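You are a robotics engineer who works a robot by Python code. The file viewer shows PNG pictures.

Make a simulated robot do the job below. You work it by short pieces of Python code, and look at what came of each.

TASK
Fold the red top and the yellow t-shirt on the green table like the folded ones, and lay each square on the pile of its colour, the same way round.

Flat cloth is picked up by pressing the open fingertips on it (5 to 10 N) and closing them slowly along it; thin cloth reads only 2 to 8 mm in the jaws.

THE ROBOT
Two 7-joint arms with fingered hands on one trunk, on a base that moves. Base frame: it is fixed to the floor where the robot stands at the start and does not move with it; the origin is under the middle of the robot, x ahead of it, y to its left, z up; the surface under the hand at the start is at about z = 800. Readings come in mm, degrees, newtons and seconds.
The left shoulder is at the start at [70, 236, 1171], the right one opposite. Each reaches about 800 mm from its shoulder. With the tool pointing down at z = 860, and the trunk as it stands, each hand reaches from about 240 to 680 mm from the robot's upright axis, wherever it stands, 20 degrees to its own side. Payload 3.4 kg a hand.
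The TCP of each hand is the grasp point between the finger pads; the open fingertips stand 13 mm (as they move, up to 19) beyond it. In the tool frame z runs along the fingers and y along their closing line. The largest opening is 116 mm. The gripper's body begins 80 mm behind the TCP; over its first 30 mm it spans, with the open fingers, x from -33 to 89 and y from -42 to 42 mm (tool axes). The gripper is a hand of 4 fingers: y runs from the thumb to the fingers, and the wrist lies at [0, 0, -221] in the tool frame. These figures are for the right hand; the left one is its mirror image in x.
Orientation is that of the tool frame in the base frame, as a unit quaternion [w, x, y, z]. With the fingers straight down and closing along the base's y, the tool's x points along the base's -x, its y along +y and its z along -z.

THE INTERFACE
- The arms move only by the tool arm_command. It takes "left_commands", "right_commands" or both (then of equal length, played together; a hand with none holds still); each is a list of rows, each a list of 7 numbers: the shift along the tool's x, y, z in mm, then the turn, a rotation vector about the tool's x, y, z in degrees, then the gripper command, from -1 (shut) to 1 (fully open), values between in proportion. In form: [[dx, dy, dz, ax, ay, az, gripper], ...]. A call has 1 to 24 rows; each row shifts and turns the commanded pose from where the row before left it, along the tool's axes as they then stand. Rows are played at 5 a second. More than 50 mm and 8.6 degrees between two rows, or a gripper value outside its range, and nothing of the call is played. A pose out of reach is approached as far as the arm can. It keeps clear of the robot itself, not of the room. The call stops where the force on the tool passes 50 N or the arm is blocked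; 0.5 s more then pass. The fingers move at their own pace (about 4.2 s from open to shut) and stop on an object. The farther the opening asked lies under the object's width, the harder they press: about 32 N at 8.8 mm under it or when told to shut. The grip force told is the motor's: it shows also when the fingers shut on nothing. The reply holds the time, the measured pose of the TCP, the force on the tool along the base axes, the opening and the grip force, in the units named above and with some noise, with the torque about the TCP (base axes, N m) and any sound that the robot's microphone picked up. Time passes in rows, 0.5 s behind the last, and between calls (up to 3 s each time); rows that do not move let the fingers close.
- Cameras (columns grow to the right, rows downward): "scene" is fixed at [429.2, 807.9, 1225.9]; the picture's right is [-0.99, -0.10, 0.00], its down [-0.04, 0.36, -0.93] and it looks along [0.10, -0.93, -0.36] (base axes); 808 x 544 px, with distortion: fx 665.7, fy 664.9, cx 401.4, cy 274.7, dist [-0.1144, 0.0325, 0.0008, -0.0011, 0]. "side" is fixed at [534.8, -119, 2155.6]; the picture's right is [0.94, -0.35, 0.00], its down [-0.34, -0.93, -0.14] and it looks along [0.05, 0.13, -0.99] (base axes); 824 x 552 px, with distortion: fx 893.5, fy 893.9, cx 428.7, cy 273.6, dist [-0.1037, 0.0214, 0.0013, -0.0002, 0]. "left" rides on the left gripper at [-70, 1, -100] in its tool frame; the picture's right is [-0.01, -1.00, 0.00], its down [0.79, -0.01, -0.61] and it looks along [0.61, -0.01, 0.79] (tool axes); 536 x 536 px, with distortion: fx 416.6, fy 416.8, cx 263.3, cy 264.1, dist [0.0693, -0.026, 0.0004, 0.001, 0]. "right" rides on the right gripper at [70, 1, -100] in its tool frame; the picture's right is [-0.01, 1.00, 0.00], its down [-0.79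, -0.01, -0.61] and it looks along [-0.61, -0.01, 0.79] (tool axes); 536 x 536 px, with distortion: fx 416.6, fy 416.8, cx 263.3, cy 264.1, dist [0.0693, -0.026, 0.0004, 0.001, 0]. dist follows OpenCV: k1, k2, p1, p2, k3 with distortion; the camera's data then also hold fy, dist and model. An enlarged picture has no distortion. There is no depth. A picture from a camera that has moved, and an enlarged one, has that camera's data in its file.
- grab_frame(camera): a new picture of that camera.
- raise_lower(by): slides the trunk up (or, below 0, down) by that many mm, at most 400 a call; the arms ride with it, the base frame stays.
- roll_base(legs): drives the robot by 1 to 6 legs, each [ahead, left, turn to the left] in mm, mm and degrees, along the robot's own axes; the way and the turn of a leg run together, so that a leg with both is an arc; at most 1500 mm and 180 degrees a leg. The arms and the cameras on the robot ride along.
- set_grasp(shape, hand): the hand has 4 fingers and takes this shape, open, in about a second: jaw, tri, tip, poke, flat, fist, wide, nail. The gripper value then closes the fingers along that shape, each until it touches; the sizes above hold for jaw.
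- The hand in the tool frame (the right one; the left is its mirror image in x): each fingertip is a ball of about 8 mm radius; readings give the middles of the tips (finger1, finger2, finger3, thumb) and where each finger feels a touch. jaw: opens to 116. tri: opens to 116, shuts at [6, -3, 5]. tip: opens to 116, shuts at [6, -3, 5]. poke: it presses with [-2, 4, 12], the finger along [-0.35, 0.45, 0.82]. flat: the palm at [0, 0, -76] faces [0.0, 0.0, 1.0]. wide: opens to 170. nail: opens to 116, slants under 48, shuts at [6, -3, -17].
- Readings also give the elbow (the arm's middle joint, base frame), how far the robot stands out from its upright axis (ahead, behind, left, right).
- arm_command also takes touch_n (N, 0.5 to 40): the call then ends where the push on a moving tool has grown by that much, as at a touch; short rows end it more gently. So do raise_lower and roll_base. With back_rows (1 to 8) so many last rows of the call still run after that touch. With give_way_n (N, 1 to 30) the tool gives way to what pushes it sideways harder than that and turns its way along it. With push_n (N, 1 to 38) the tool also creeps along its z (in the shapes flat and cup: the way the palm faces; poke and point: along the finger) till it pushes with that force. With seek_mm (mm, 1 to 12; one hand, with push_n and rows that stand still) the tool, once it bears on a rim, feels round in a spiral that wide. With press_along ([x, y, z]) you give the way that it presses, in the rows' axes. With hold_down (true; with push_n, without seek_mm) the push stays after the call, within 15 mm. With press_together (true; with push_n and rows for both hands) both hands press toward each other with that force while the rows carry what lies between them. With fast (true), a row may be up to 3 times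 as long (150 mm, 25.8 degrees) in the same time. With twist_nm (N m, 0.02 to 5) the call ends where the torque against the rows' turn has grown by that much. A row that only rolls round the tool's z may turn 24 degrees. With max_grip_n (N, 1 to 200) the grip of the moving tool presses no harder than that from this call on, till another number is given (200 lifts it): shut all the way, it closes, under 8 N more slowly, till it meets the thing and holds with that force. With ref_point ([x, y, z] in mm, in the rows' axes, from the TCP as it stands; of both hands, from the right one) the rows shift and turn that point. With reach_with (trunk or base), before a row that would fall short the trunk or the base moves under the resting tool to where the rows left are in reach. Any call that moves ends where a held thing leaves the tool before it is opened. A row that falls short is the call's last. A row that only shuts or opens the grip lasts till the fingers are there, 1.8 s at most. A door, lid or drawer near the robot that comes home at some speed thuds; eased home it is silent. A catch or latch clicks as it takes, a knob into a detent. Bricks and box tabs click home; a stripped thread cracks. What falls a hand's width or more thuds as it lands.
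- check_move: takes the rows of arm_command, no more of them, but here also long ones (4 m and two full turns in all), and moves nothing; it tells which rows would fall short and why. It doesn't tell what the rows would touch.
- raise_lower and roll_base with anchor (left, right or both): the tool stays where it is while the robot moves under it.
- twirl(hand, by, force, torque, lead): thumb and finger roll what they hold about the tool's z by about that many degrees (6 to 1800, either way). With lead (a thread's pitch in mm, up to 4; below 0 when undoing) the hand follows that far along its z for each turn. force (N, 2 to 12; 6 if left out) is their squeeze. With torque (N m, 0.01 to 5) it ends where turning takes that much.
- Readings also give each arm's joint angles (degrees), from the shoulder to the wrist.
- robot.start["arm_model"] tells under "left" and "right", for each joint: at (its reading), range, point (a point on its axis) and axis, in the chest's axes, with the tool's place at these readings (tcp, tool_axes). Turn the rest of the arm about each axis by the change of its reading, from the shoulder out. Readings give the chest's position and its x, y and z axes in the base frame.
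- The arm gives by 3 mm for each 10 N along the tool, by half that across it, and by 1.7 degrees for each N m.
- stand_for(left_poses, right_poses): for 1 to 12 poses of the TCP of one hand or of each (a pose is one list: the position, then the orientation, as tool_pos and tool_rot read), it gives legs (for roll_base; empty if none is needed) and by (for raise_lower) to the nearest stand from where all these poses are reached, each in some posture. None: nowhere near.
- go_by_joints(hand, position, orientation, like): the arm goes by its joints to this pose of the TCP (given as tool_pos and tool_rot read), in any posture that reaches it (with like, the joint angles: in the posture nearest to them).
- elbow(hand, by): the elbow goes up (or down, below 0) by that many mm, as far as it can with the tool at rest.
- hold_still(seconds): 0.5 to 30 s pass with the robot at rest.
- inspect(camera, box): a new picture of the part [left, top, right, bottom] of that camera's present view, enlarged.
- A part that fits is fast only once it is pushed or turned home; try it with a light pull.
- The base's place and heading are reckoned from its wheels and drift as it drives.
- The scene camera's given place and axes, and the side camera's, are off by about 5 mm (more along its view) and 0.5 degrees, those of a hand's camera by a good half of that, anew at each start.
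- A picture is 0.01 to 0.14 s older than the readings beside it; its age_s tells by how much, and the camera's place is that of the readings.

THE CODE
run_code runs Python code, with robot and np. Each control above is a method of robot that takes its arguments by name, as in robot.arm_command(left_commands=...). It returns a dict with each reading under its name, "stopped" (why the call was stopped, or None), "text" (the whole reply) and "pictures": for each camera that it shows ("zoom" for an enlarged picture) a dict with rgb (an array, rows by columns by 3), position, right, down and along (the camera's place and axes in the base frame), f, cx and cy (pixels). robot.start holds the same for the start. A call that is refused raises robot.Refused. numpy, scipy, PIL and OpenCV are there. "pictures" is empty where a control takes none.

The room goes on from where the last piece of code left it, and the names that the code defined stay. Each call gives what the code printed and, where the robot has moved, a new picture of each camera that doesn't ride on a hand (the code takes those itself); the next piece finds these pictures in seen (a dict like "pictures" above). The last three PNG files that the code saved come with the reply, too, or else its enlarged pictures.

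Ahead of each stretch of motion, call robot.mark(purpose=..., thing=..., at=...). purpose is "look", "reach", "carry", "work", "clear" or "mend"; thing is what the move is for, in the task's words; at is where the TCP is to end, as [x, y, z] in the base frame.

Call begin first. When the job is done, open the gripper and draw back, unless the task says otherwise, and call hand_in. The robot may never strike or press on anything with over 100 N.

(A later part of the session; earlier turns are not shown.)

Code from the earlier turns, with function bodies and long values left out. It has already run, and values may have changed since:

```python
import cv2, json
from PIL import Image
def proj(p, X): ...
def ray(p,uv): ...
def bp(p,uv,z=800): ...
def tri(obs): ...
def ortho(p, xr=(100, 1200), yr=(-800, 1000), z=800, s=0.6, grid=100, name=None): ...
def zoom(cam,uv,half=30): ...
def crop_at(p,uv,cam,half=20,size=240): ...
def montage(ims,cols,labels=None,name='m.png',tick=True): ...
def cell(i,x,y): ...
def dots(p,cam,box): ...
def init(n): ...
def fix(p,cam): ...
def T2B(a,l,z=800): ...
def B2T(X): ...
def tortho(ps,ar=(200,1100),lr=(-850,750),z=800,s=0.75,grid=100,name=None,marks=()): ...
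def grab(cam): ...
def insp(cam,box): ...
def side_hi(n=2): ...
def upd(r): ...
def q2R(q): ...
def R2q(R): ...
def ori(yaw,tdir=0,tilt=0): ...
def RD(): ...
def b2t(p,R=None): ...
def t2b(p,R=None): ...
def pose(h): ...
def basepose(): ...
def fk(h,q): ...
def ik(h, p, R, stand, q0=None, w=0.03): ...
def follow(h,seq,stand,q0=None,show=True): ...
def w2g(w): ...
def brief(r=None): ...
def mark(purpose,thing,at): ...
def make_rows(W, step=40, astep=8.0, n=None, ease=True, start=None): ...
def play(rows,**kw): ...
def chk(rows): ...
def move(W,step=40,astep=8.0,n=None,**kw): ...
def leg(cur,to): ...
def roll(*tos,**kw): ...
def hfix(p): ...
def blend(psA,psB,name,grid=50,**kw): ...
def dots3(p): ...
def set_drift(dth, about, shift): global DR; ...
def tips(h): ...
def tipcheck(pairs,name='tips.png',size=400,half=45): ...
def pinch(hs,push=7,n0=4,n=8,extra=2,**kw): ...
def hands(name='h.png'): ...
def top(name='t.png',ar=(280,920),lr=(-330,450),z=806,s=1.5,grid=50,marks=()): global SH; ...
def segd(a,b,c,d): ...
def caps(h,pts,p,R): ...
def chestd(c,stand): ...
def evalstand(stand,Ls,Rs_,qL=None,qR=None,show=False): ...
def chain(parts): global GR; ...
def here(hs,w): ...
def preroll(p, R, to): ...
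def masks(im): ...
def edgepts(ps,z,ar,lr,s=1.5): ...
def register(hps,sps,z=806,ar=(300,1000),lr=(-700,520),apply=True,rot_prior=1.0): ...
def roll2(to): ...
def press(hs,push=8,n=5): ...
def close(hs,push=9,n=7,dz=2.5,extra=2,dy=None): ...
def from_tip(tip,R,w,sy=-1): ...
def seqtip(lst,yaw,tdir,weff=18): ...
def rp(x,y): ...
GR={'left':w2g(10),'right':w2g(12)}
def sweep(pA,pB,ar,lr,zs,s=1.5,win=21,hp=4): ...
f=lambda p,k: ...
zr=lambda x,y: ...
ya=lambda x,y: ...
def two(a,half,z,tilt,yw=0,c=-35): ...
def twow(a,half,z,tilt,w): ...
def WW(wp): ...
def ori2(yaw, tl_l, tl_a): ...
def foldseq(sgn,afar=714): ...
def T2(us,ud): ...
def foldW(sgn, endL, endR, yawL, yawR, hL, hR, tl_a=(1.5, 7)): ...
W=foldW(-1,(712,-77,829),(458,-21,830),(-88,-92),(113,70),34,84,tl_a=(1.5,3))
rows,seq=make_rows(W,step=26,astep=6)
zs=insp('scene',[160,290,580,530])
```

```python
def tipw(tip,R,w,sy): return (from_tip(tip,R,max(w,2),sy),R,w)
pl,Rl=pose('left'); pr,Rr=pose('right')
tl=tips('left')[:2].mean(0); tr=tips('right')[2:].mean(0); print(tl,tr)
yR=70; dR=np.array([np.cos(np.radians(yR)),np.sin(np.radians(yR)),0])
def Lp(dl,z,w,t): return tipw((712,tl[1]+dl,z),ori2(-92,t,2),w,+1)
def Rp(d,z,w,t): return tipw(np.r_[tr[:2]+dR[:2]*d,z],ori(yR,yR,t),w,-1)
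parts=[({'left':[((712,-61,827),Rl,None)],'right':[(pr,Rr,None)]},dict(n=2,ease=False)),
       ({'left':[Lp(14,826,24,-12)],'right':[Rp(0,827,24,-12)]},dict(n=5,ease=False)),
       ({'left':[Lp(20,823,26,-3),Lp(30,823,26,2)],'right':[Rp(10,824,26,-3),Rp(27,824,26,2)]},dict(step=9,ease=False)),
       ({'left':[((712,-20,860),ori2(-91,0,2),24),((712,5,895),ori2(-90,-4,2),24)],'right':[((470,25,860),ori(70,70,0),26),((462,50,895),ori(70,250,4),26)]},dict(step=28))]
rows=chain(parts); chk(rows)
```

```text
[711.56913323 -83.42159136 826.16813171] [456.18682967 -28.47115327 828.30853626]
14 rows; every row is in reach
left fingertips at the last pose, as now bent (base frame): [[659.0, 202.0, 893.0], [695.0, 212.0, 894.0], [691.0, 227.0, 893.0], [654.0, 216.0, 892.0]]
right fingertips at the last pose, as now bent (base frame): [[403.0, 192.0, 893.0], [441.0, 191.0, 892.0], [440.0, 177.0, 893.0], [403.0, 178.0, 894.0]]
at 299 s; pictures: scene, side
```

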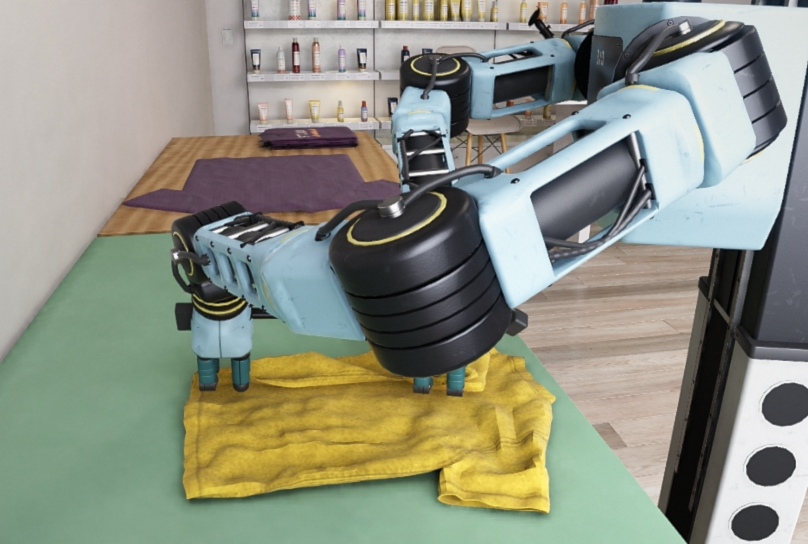

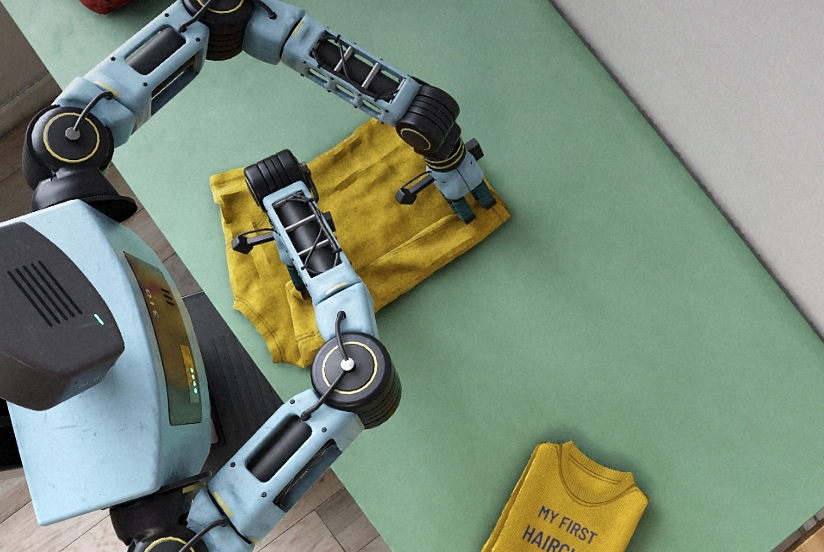

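```python
parts[1]=({'left':[Lp(14,827,24,-8)],'right':[Rp(0,828,24,-8)]},dict(n=5,ease=False))
parts[2]=({'left':[Lp(20,824,26,0),Lp(30,823,26,4)],'right':[Rp(10,824,26,0),Rp(27,824,26,4)]},dict(step=9,ease=False))
rows=chain(parts)
mark('clear','yellow t-shirt',(462,50,895))
r=play(rows); brief()
top('t.png',(310,830),(-330,260),803,1.7,50)
HL,HR=hands('h.png')
zs=insp('scene',[160,290,580,530]); Image.fromarray(zs['rgb']).save('z1.png')
```

```text
left [712.6   5.6 895.5] yaw -90 z [ 0.04 -0.07 -1.  ] w 24.1 gf 0.2 F [-0.4 -0.1 -0.2] q [ 76.  44. -82.  95.  79. -85. -22.]
right [461.3  50.1 894.9] yaw 70 z [-0.02 -0.07 -1.  ] w 24.3 gf 0.1 F [0.9 0.1 0.2] q [  89.  -16. -100.   92.   90.  -84.   20.]
t 302.9 base [170.8  -6.3 -18.6] chest z 1176.7 stopped: None
at 303 s; pictures: scene, side, t.png, h.png, z1.png
```

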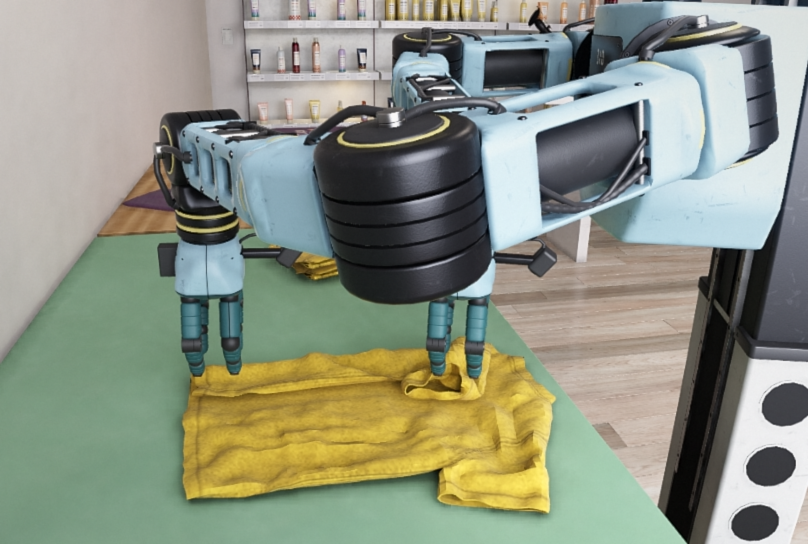

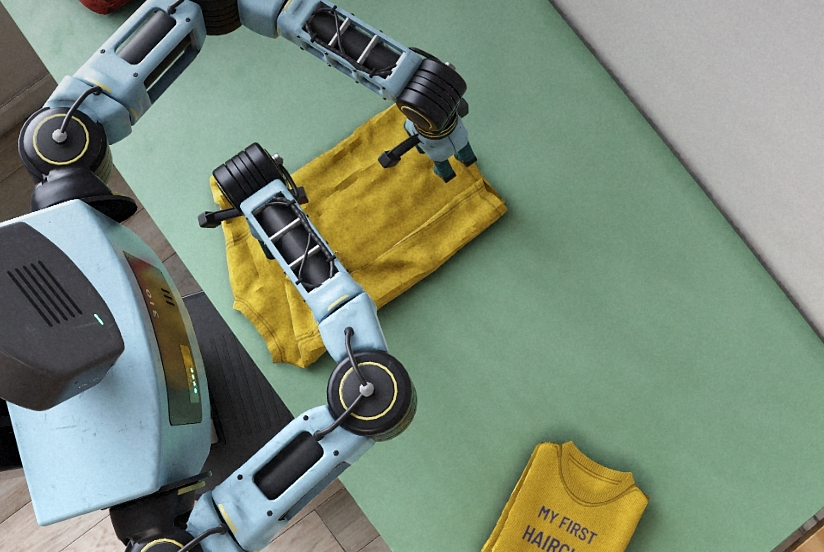

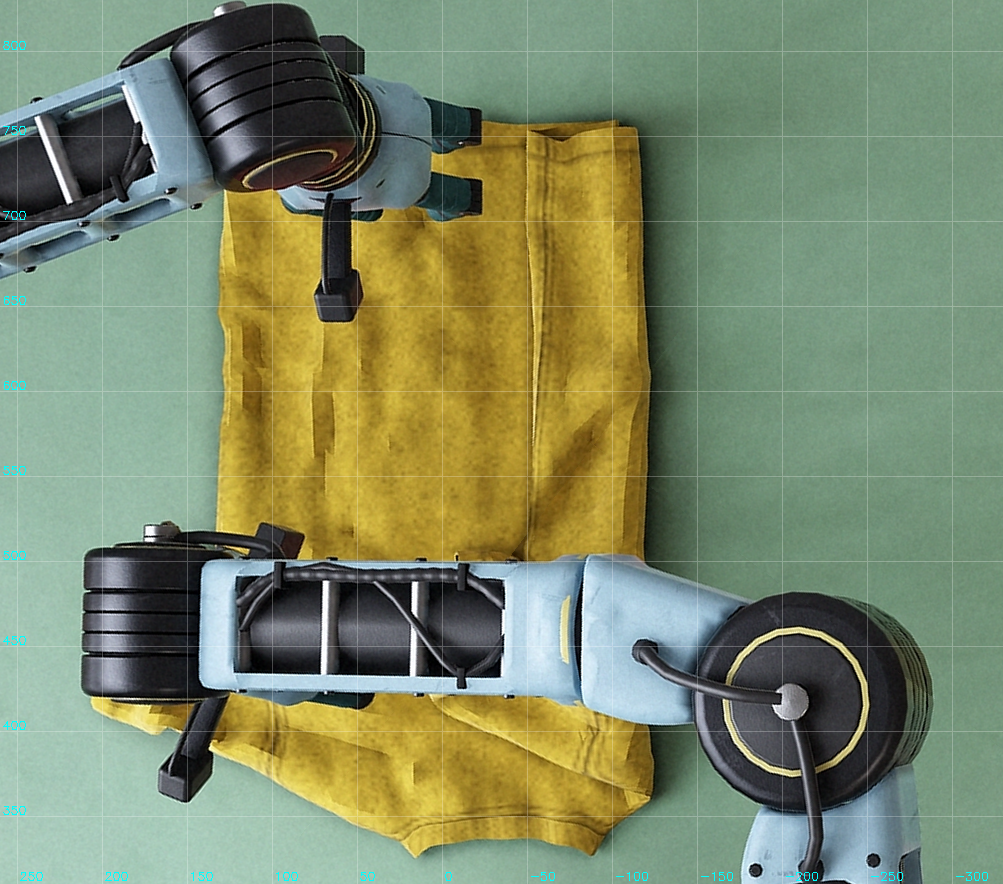

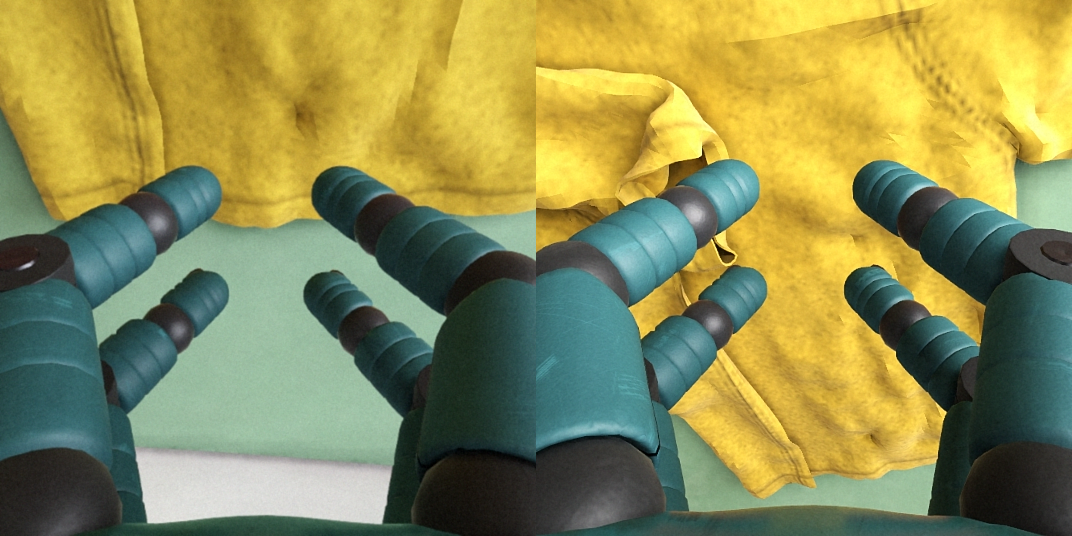

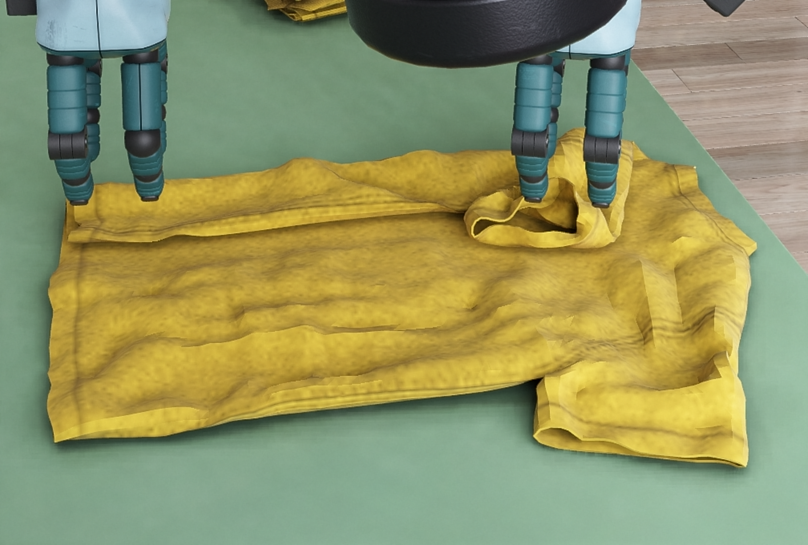

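```python
mark('reach','yellow t-shirt',(461,160,895))
r=roll2((172,103,-18.6)); brief()
top('t.png',(310,830),(-200,300),803,1.7,50)
tipcheck([('left','side'),('right','side'),('left','scene'),('right','scene')])
HL=hfix(grab('left')); HR=hfix(grab('right'))
ims=[tortho(HL,(640,790),(50,210),803,4,20),tortho(HR,(380,530),(90,250),803,4,20),HL['rgb'],HR['rgb']]
montage([cv2.resize(i,(640,600)) for i in ims],2,['L','R','',''],'o.png',tick=False)
```

```text
left [713.4 114.4 895.4] yaw -90 z [ 0.04 -0.07 -1.  ] w 24.1 gf 0.1 F [-0.6  0.1 -0.3] q [ 76.  44. -82.  95.  79. -85. -22.]
right [462.4 158.9 895.4] yaw 70 z [-0.02 -0.07 -1.  ] w 24.3 gf 0.0 F [-0.   0.2  0.4] q [  89.  -16. -100.   92.   90.  -84.   20.]
t 304.8 base [168.3 103.1 -18.5] chest z 1176.7 stopped: None
at 305 s; pictures: scene, side, t.png, tips.png, o.png
```

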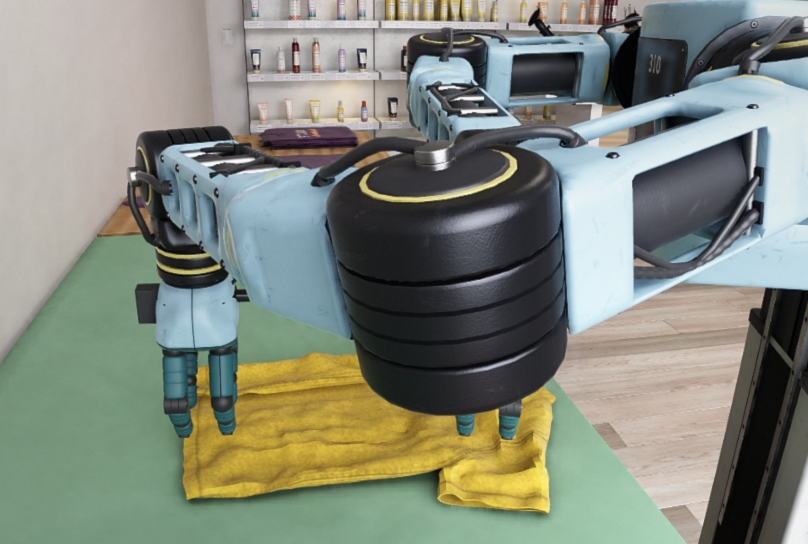

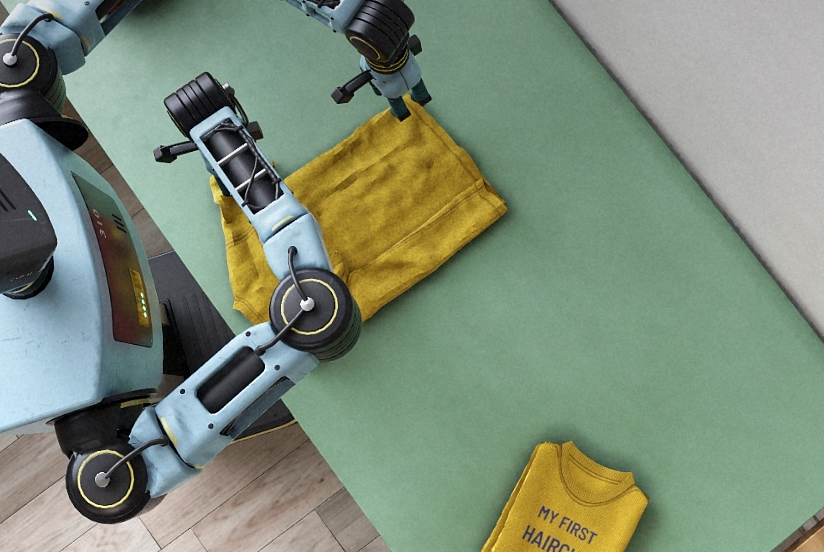

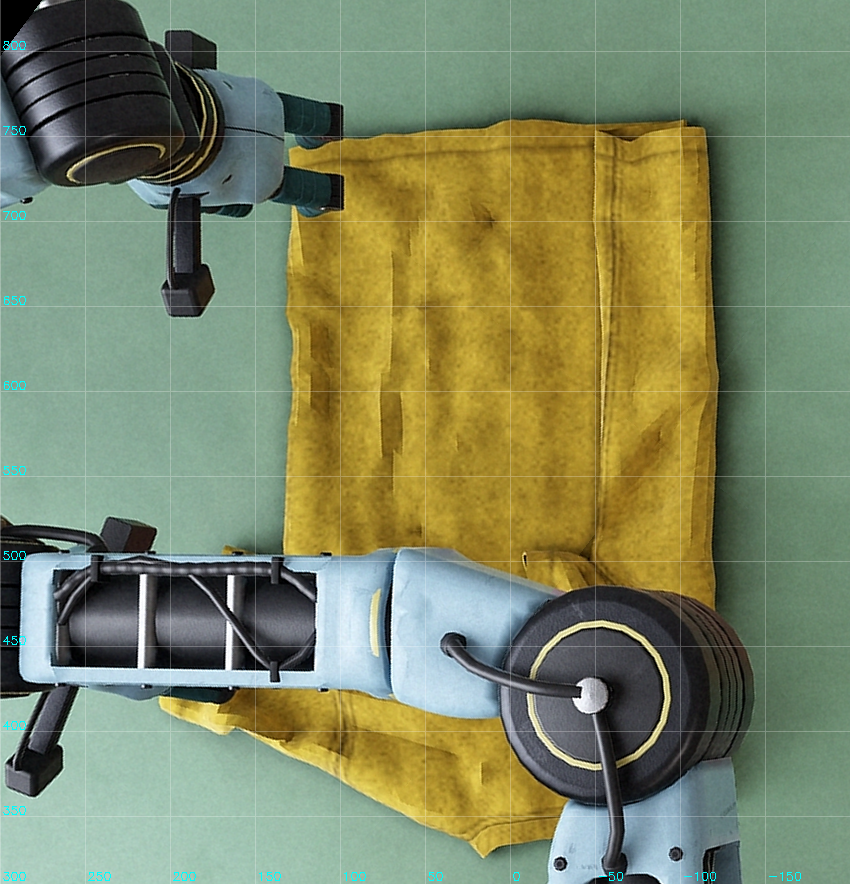

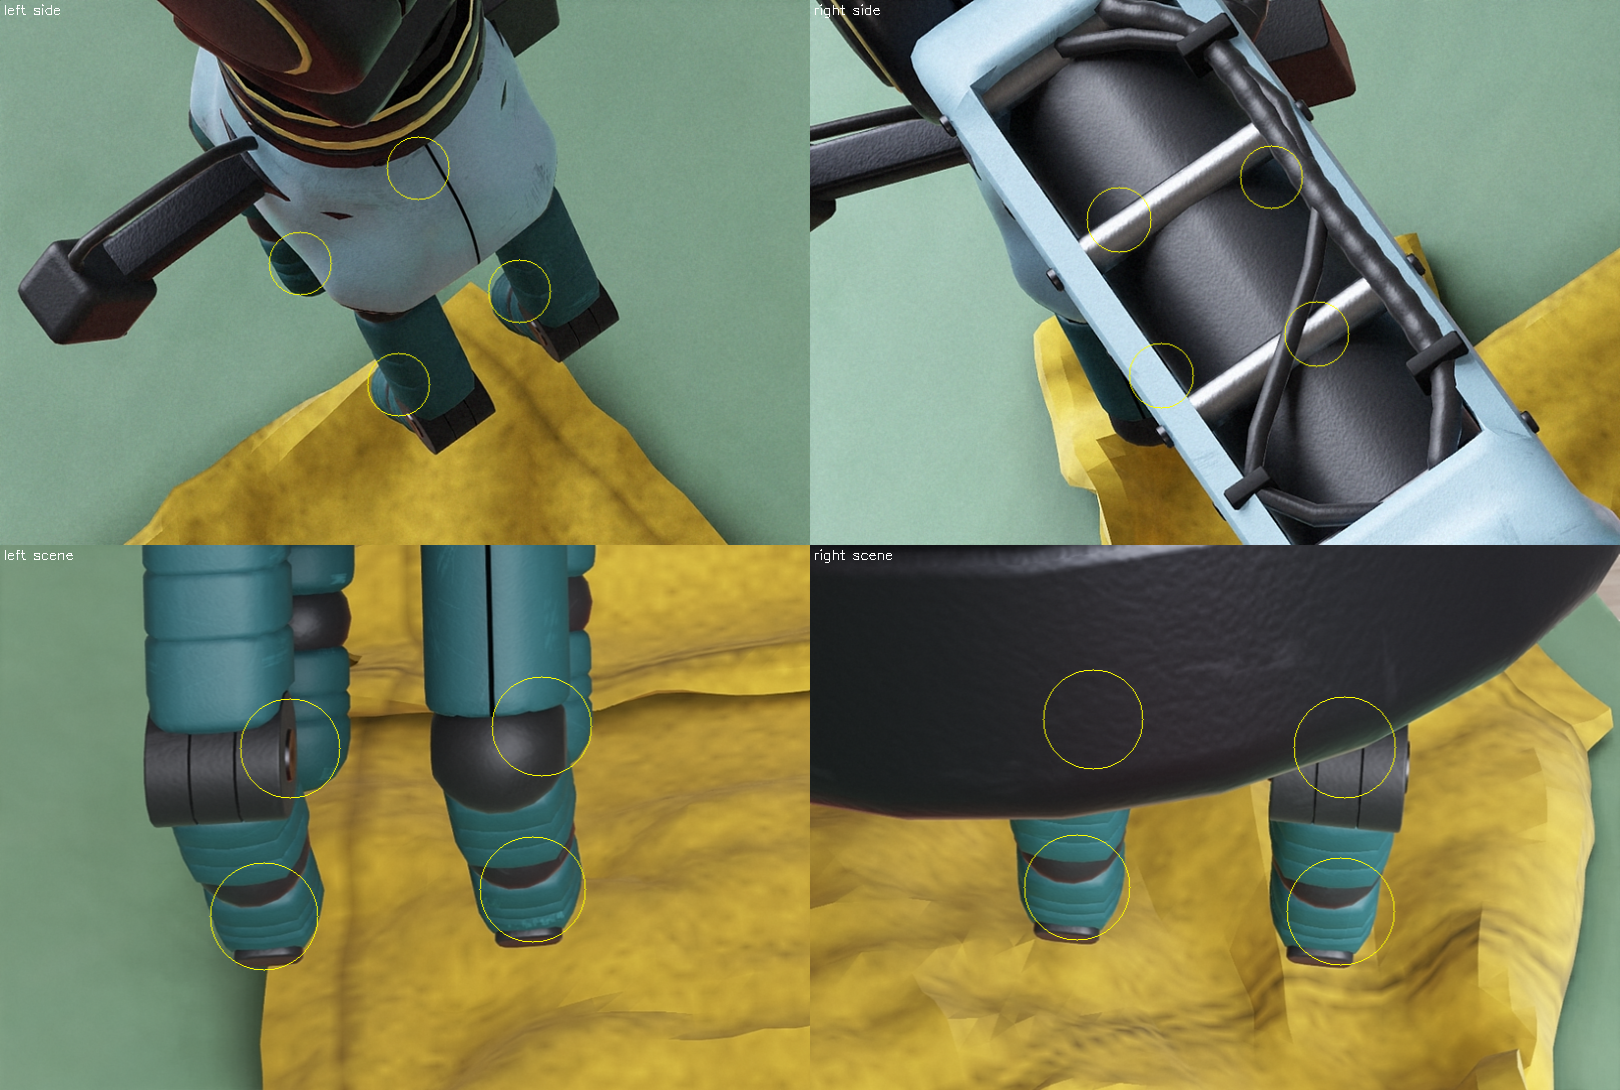

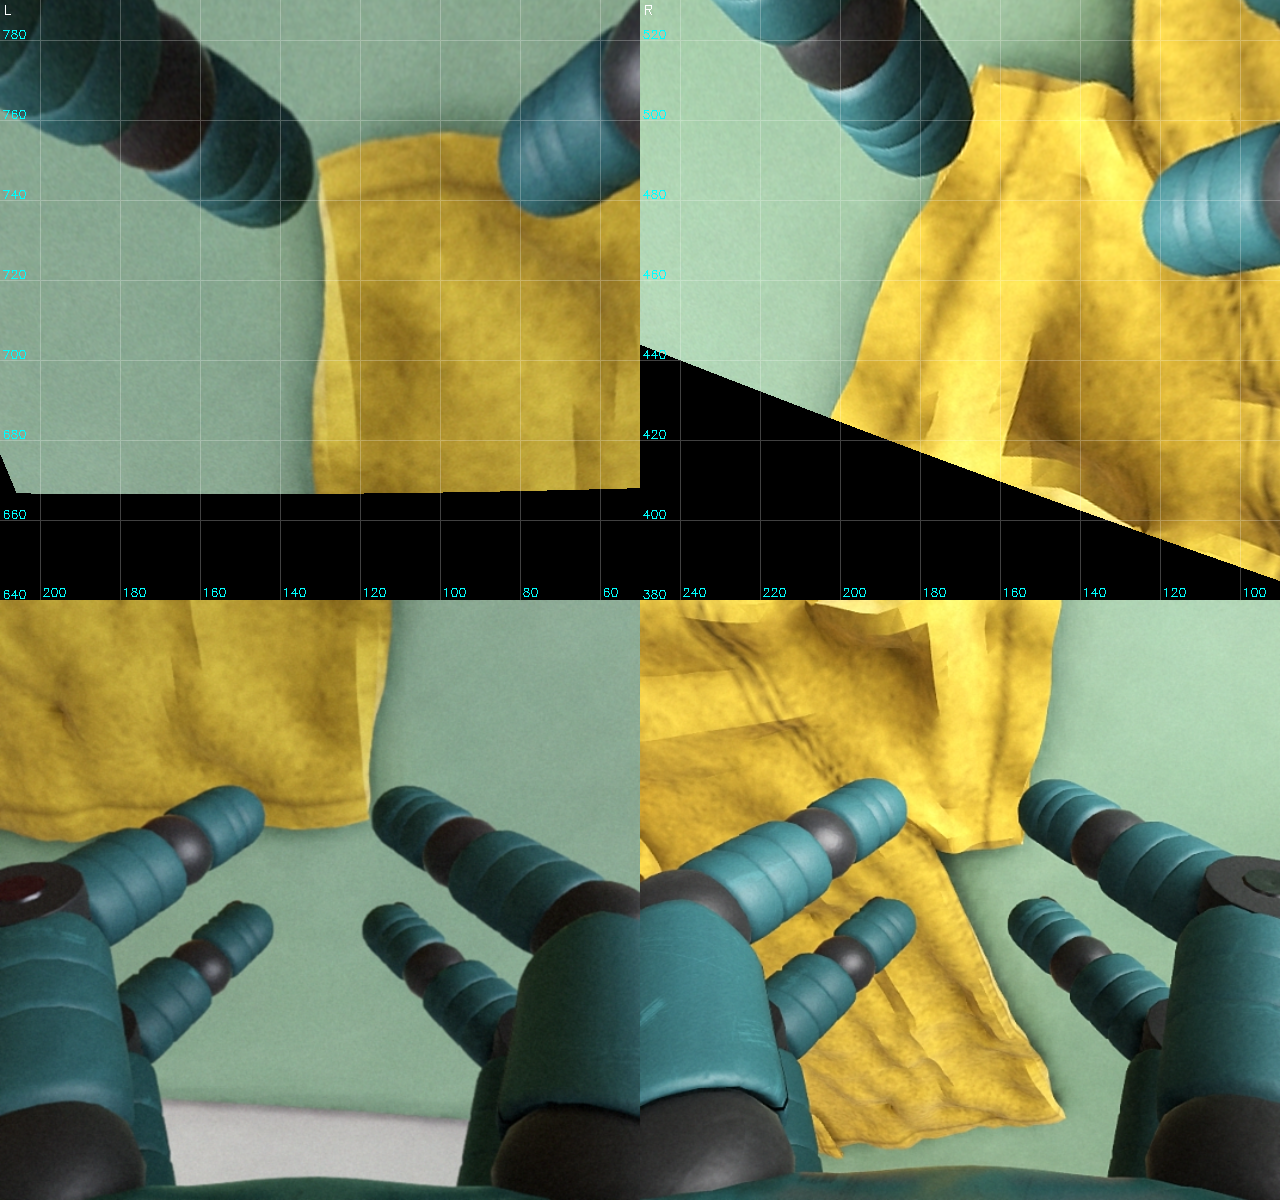

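```python
RL=ori2(-90,-6,1.5); RR=ori(68,248,6)
pL=from_tip((708,138,815),RL,24,-1); pR=from_tip((463.5,199,815),RR,26,+1); print(pL,pR)
W={'left':[(pL+[0,2,28],RL,24),(pL,RL,24)],'right':[(pR+[0,2,30],RR,26),(pR,RR,26)]}
rows,seq=make_rows(W,step=26); print(evalstand((*basepose(),1176),seq['left'],seq['right']))
mark('reach','yellow t-shirt',pR)
r=play(rows); brief()
for h in ('left','right'): print(h,np.round(tips(h)).tolist())
HL,HR=hands('h.png')
```

```text
[707.8419654  118.63213841 822.06122952] [455.87214161 180.12038799 822.16770721]
(np.float64(1.1), 66, 4, 80, 94)
left [707.6 117.7 822.1] yaw -90 z [ 0.03 -0.11 -0.99] w 24.1 gf 0.1 F [-0.8 -0.2  0.2] q [ 68.  44. -84.  92.  75. -75. -24.]
right [455.8 180.6 822.3] yaw 68 z [-0.04 -0.1  -0.99] w 24.3 gf 0.1 F [ 0.3 -0.2  0.3] q [ 65. -20. -98.  81.  69. -93.  17.]
t 307.5 base [168.3 103.1 -18.5] chest z 1176.6 stopped: None
left [[689.0, 96.0, 820.0], [727.0, 97.0, 820.0], [727.0, 139.0, 815.0], [689.0, 137.0, 814.0]]
right [[445.0, 207.0, 816.0], [481.0, 192.0, 815.0], [466.0, 153.0, 820.0], [430.0, 169.0, 820.0]]
at 308 s; pictures: scene, side, h.png
```

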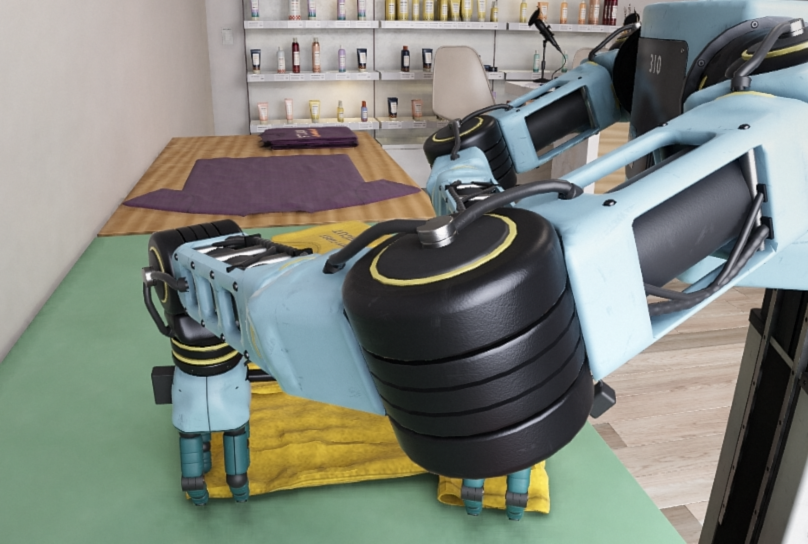

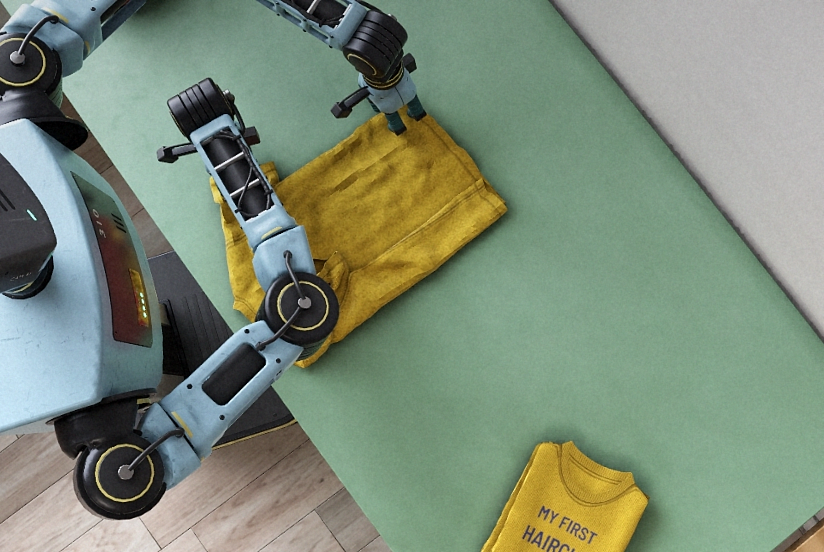

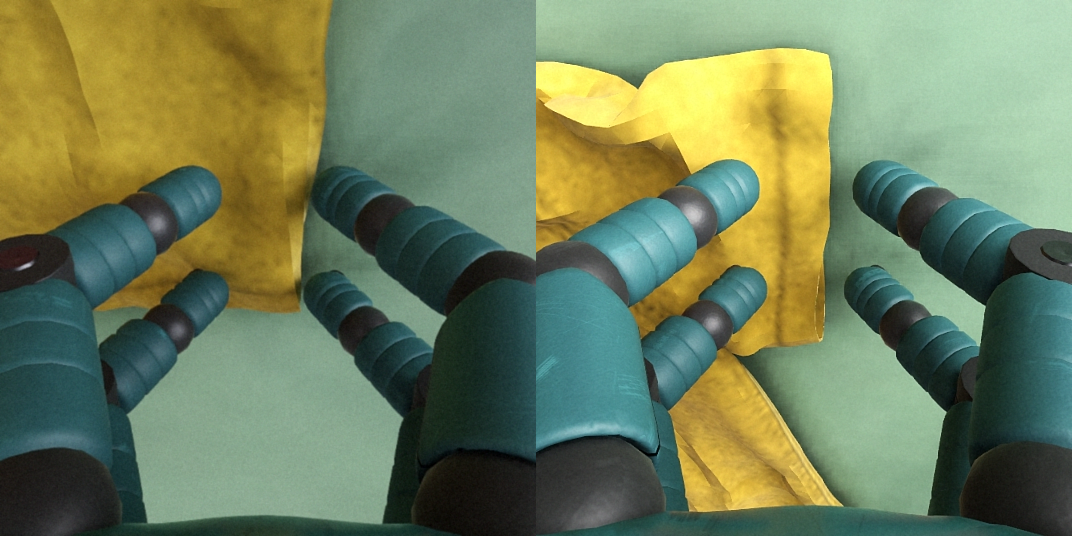

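```python
r=play({'left':[[0,0,1,0,0,0,GR['left']]]*5,'right':[[0,-1.5,0.5,0,0,0,GR['right']]]*2+[[0,0,1.3,0,0,0,GR['right']]]*3},push_n=8)
for h in ('left','right'): print(h,np.round(tips(h)).tolist())
r=close(['left','right'],push=8,n=6,dz=3,dy={'left':7,'right':-8}); brief()
HL,HR=hands('h.png'); top('t.png',(310,830),(-200,300),803,1.7,50)
```

```text
left [[689.0, 96.0, 813.0], [727.0, 97.0, 814.0], [727.0, 136.0, 809.0], [688.0, 137.0, 810.0]]
right [[444.0, 204.0, 809.0], [479.0, 190.0, 809.0], [464.0, 151.0, 812.0], [428.0, 167.0, 811.0]]
left tips [[689.0, 105.0, 812.0], [727.0, 102.0, 812.0], [727.0, 118.0, 810.0], [690.0, 119.0, 809.0]] [[-18.5, 5.3, -0.1], [19.3, 8.1, 0.7], [19.3, -7.8, 1.3], [-17.8, -9.5, 1.2]]
right tips [[436.0, 185.0, 810.0], [473.0, 172.0, 808.0], [466.0, 157.0, 810.0], [431.0, 170.0, 810.0]] [[19.0, 7.7, -0.3], [-19.8, 9.5, 1.7], [-19.1, -6.6, 1.0], [18.6, -7.8, 0.8]]
left [707.8 110.1 811.6] yaw -90 z [ 0.02 -0.11 -0.99] w 16.5 gf 31.7 F [-1.   2.2  7.4] q [ 67.  42. -84.  90.  74. -74. -24.]
right [450.9 170.8 810.4] yaw 68 z [-0.03 -0.1  -0.99] w 16.1 gf 32.3 F [1.2 2.6 7.8] q [  64.  -18. -100.   84.   67.  -92.   18.]
t 310.9 base [168.3 103.2 -18.5] chest z 1176.6 stopped: None
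at 311 s; pictures: scene, side, h.png, t.png
```

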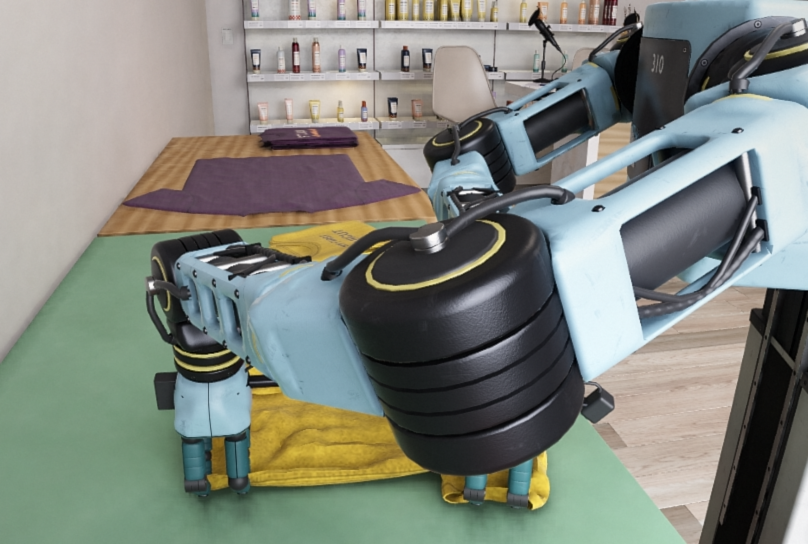

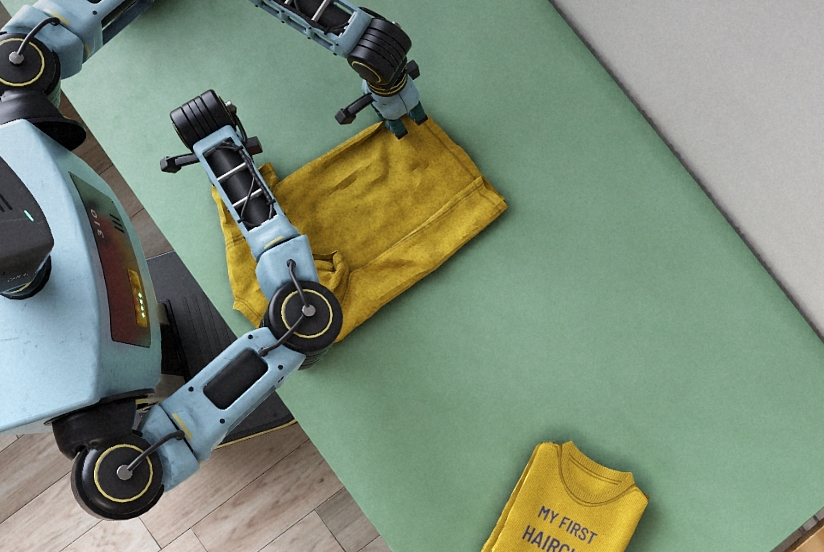

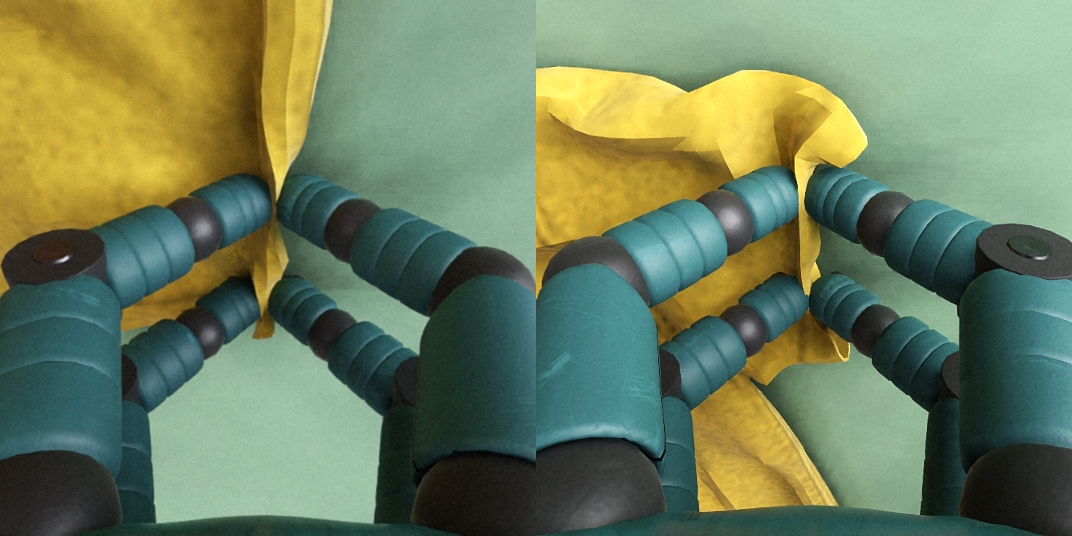

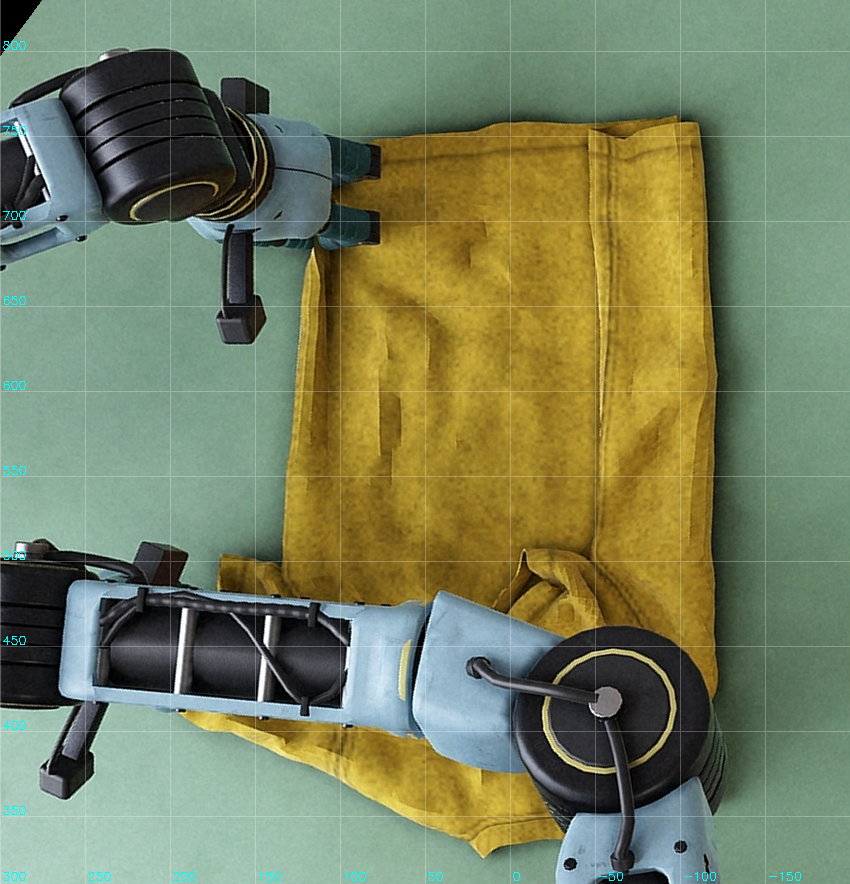

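```python
W=foldW(+1,(709,13,829),(452,-48,841),(-90,-87),(68,110),36,84,tl_a=(1.5,3))
rows,seq=make_rows(W,step=26,astep=6); e=evalstand((*basepose(),1176),seq['left'],seq['right']); print(e)
assert e[0]<4
mark('work','yellow t-shirt',(452,-48,841))
r=play(rows); brief()
top('t.png',(310,830),(-200,300),803,1.7,50)
HL,HR=hands('h.png')
zs=insp('scene',[160,290,580,530]); Image.fromarray(zs['rgb']).save('z1.png')
```

```text
(np.float64(0.0), 83, 0, 33, 124)
left [709.4  12.3 825.4] yaw -86 z [ 0.05  0.44 -0.9 ] w 15.1 gf 31.9 F [ 0.3 -0.4 -0.4] q [ 74.  -7. -94.  36.  67. -98. -23.]
right [452.2 -48.7 838.4] yaw 110 z [-0.15  0.41 -0.9 ] w 15.1 gf 32.2 F [-0.7  0.3  2.1] q [ 60.  45. -84. 117.  86. -73. -60.]
t 314.8 base [168.3 103.1 -18.5] chest z 1176.4 stopped: None
at 315 s; pictures: scene, side, t.png, h.png, z1.png
```

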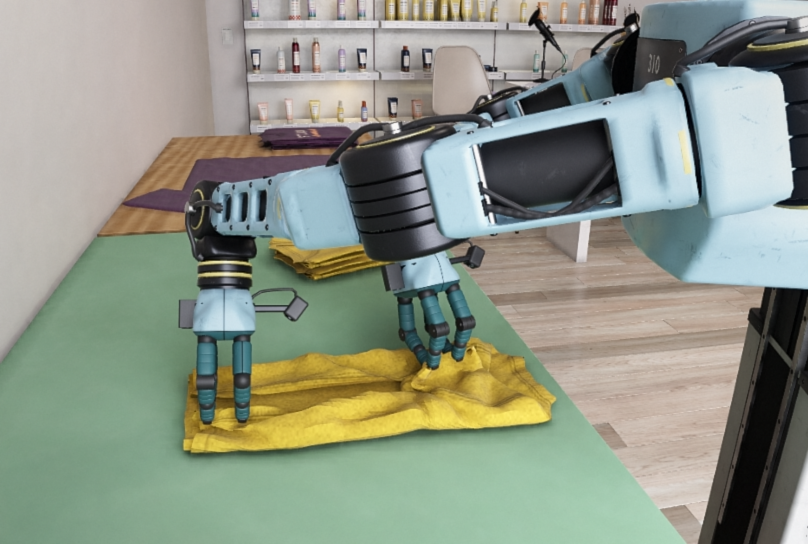

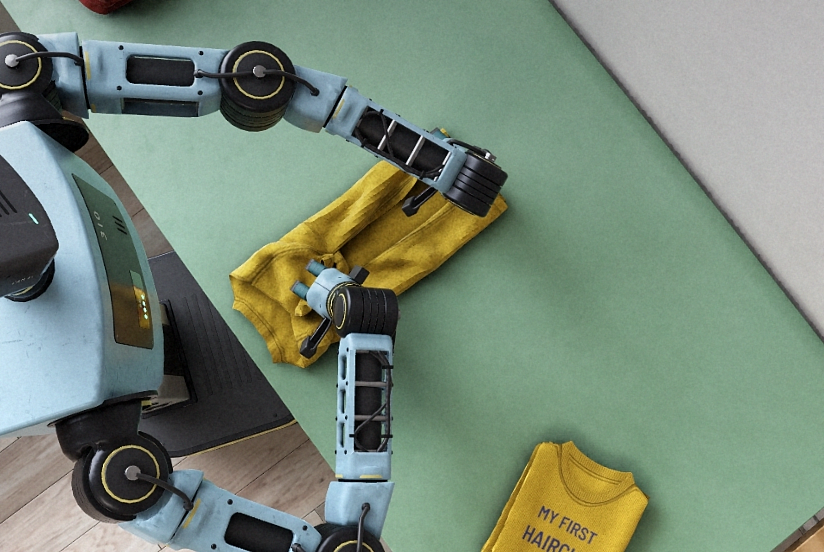

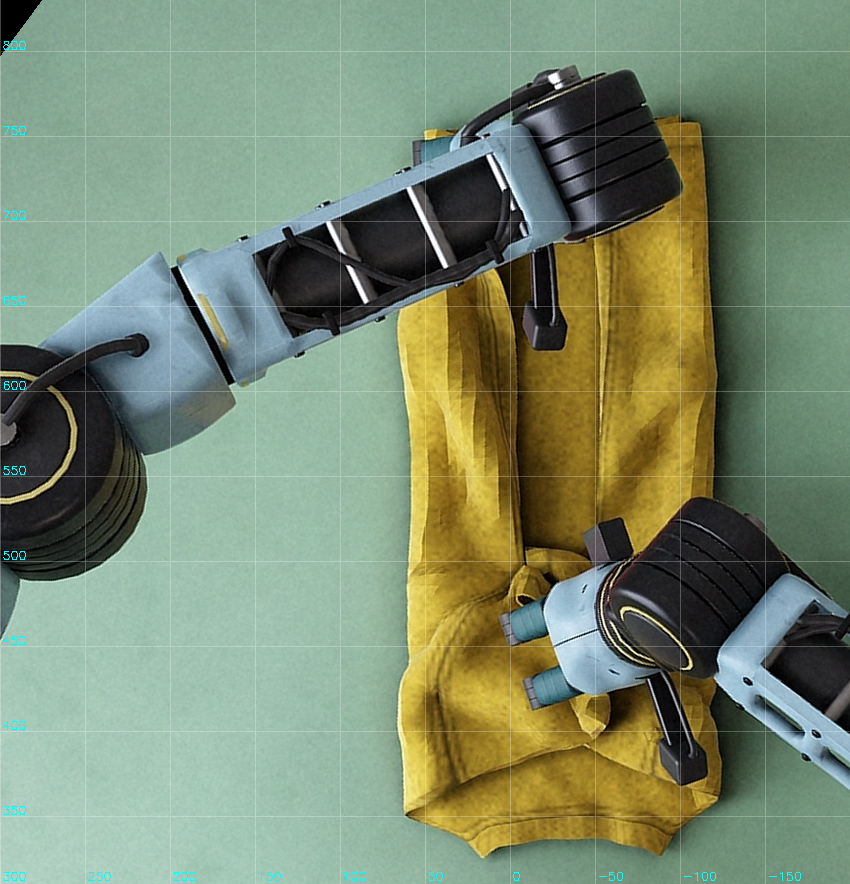

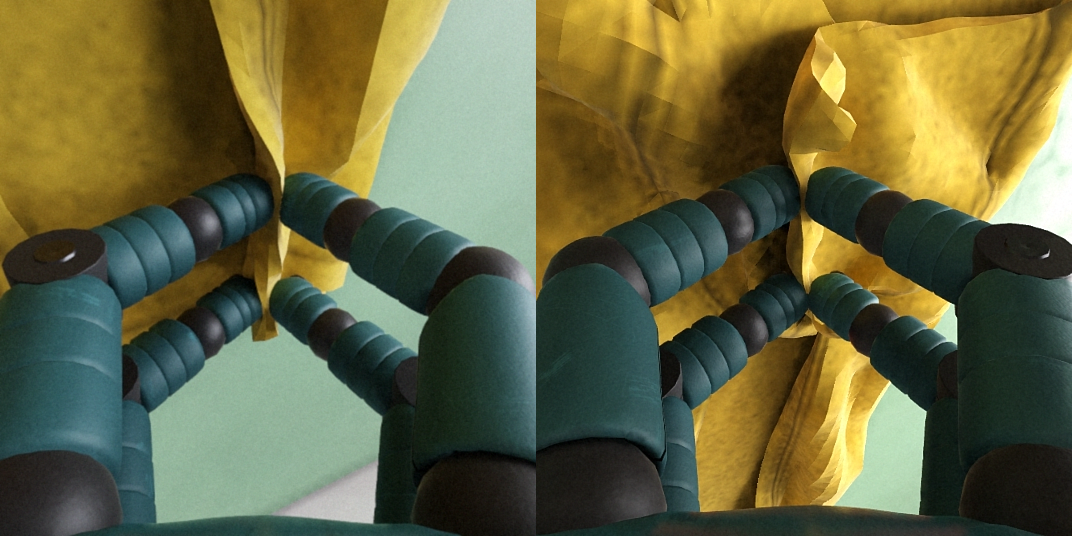

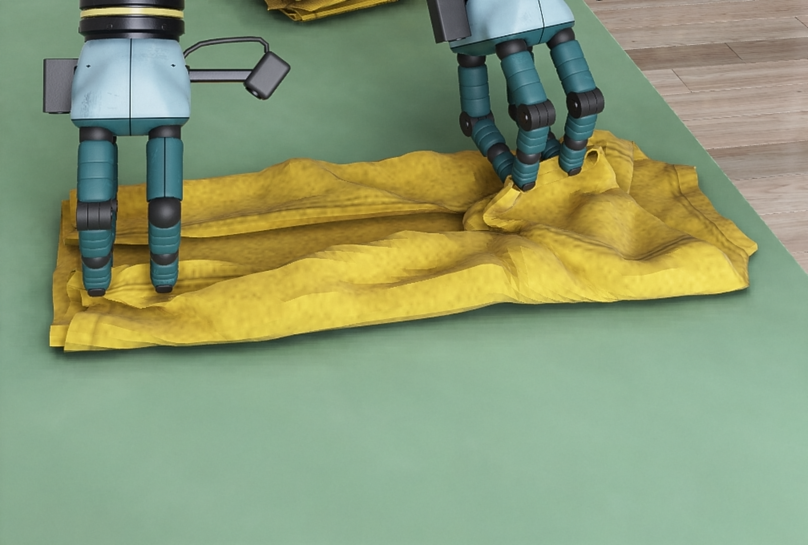

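```python
cc=-32
def hf(a,z,t,half=68): return ((a,cc+half,z),ori(180,0,t)),((a,cc-half,z),ori(180,0,t))
qL0=[75,38,-101,113,65,-74,-110]; qR0=[95,45,-122,120,78,-65,-100]
for a0 in (40,55,70,85):
    s=[hf(356,813,6),hf(356,900,4),hf(420,950,0),hf(520,990,-5)]
    print(a0,evalstand((a0,cc,0,1176),[x[0] for x in s],[x[1] for x in s],qL0,qR0))
for a0 in (175,190,205):
  for t in (-12,-20,-26):
    s=[hf(560,990,-5),hf(660,950,t*.7),hf(735,850,t)]
    print(a0,t,evalstand((a0,cc,0,1176),[x[0] for x in s],[x[1] for x in s],qL0,qR0))
```

```text
40 (np.float64(0.0), 36, 73, 86, 132)
55 (np.float64(0.0), 36, 58, 90, 134)
70 (np.float64(0.0), 36, 43, 94, 137)
85 (np.float64(0.0), 36, 28, 98, 139)
175 -12 (np.float64(0.1), 36, 125, 30, 111)
175 -20 (np.float64(14.5), 36, 109, 12, 111)
175 -26 (np.float64(29.0), 36, 109, 11, 111)
190 -12 (np.float64(0.0), 36, 138, 43, 114)
190 -20 (np.float64(5.4), 36, 108, 12, 114)
190 -26 (np.float64(19.7), 36, 109, 11, 114)
205 -12 (np.float64(0.0), 36, 130, 52, 118)
205 -20 (np.float64(0.1), 36, 122, 28, 118)
205 -26 (np.float64(10.5), 36, 108, 12, 118)
at 315 s; pictures: none, as the robot has not moved
```

```python
stH=(75,-32,0)
tl=tips('left')[2:].mean(0); tr=tips('right')[:2].mean(0); print(tl,tr)
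yR=110; dR=-np.array([np.cos(np.radians(yR)),np.sin(np.radians(yR)),0])
def Lp(dl,z,w,t): return tipw((709,tl[1]-dl,z),ori2(-87,-t,2),w,-1)
def Rp(d,z,w,t): return tipw(np.r_[tr[:2]+dR[:2]*d,z],ori(yR,yR+180,t),w,+1)
pl,Rl=preroll((358,36,905),ori(180,0,5),stH); pr,Rr=preroll((360,-100,905),ori(180,0,5),stH); print(pl,pr)
parts=[({'left':[Lp(-1,828,26,-8)],'right':[Rp(0,842,26,-8)]},dict(n=5,ease=False)),
       ({'left':[Lp(5,825,26,0),Lp(13,824,26,4)],'right':[Rp(10,839,26,0),Rp(26,837,26,4)]},dict(step=9,ease=False)),
       ({'left':[((705,-12,862),ori2(-92,-2,2),26),((600,50,905),ori(-150,0,3),26),(pl,Rl,26)],
         'right':[((458,-88,872),ori(113,290,2),26),((445,-75,900),ori(138,0,3),26),(pr,Rr,26)]},dict(step=36))]
rows=chain(parts); chk(rows)
_,seq=make_rows(parts[2][0],start={'left':parts[1][0]['left'][-1][:2],'right':parts[1][0]['right'][-1][:2]},step=36)
print(evalstand((*basepose(),1176),seq['left'],seq['right']))
```

```text
[709.34224471  20.67349987 827.71223039] [449.84670101 -41.56747378 841.86494237]
[458.23009176  77.96243089 905.        ] [417.046791   -51.66756462 905.        ]
23 rows; every row is in reach
left fingertips at the last pose, as now bent (base frame): [[405.0, 230.0, 905.0], [403.0, 192.0, 903.0], [418.0, 191.0, 904.0], [420.0, 228.0, 905.0]]
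right fingertips at the last pose, as now bent (base frame): [[401.0, 55.0, 905.0], [401.0, 93.0, 904.0], [415.0, 93.0, 905.0], [416.0, 55.0, 905.0]]
(np.float64(0.0), 36, 44, 70, 138)
at 315 s; pictures: scene, side
```

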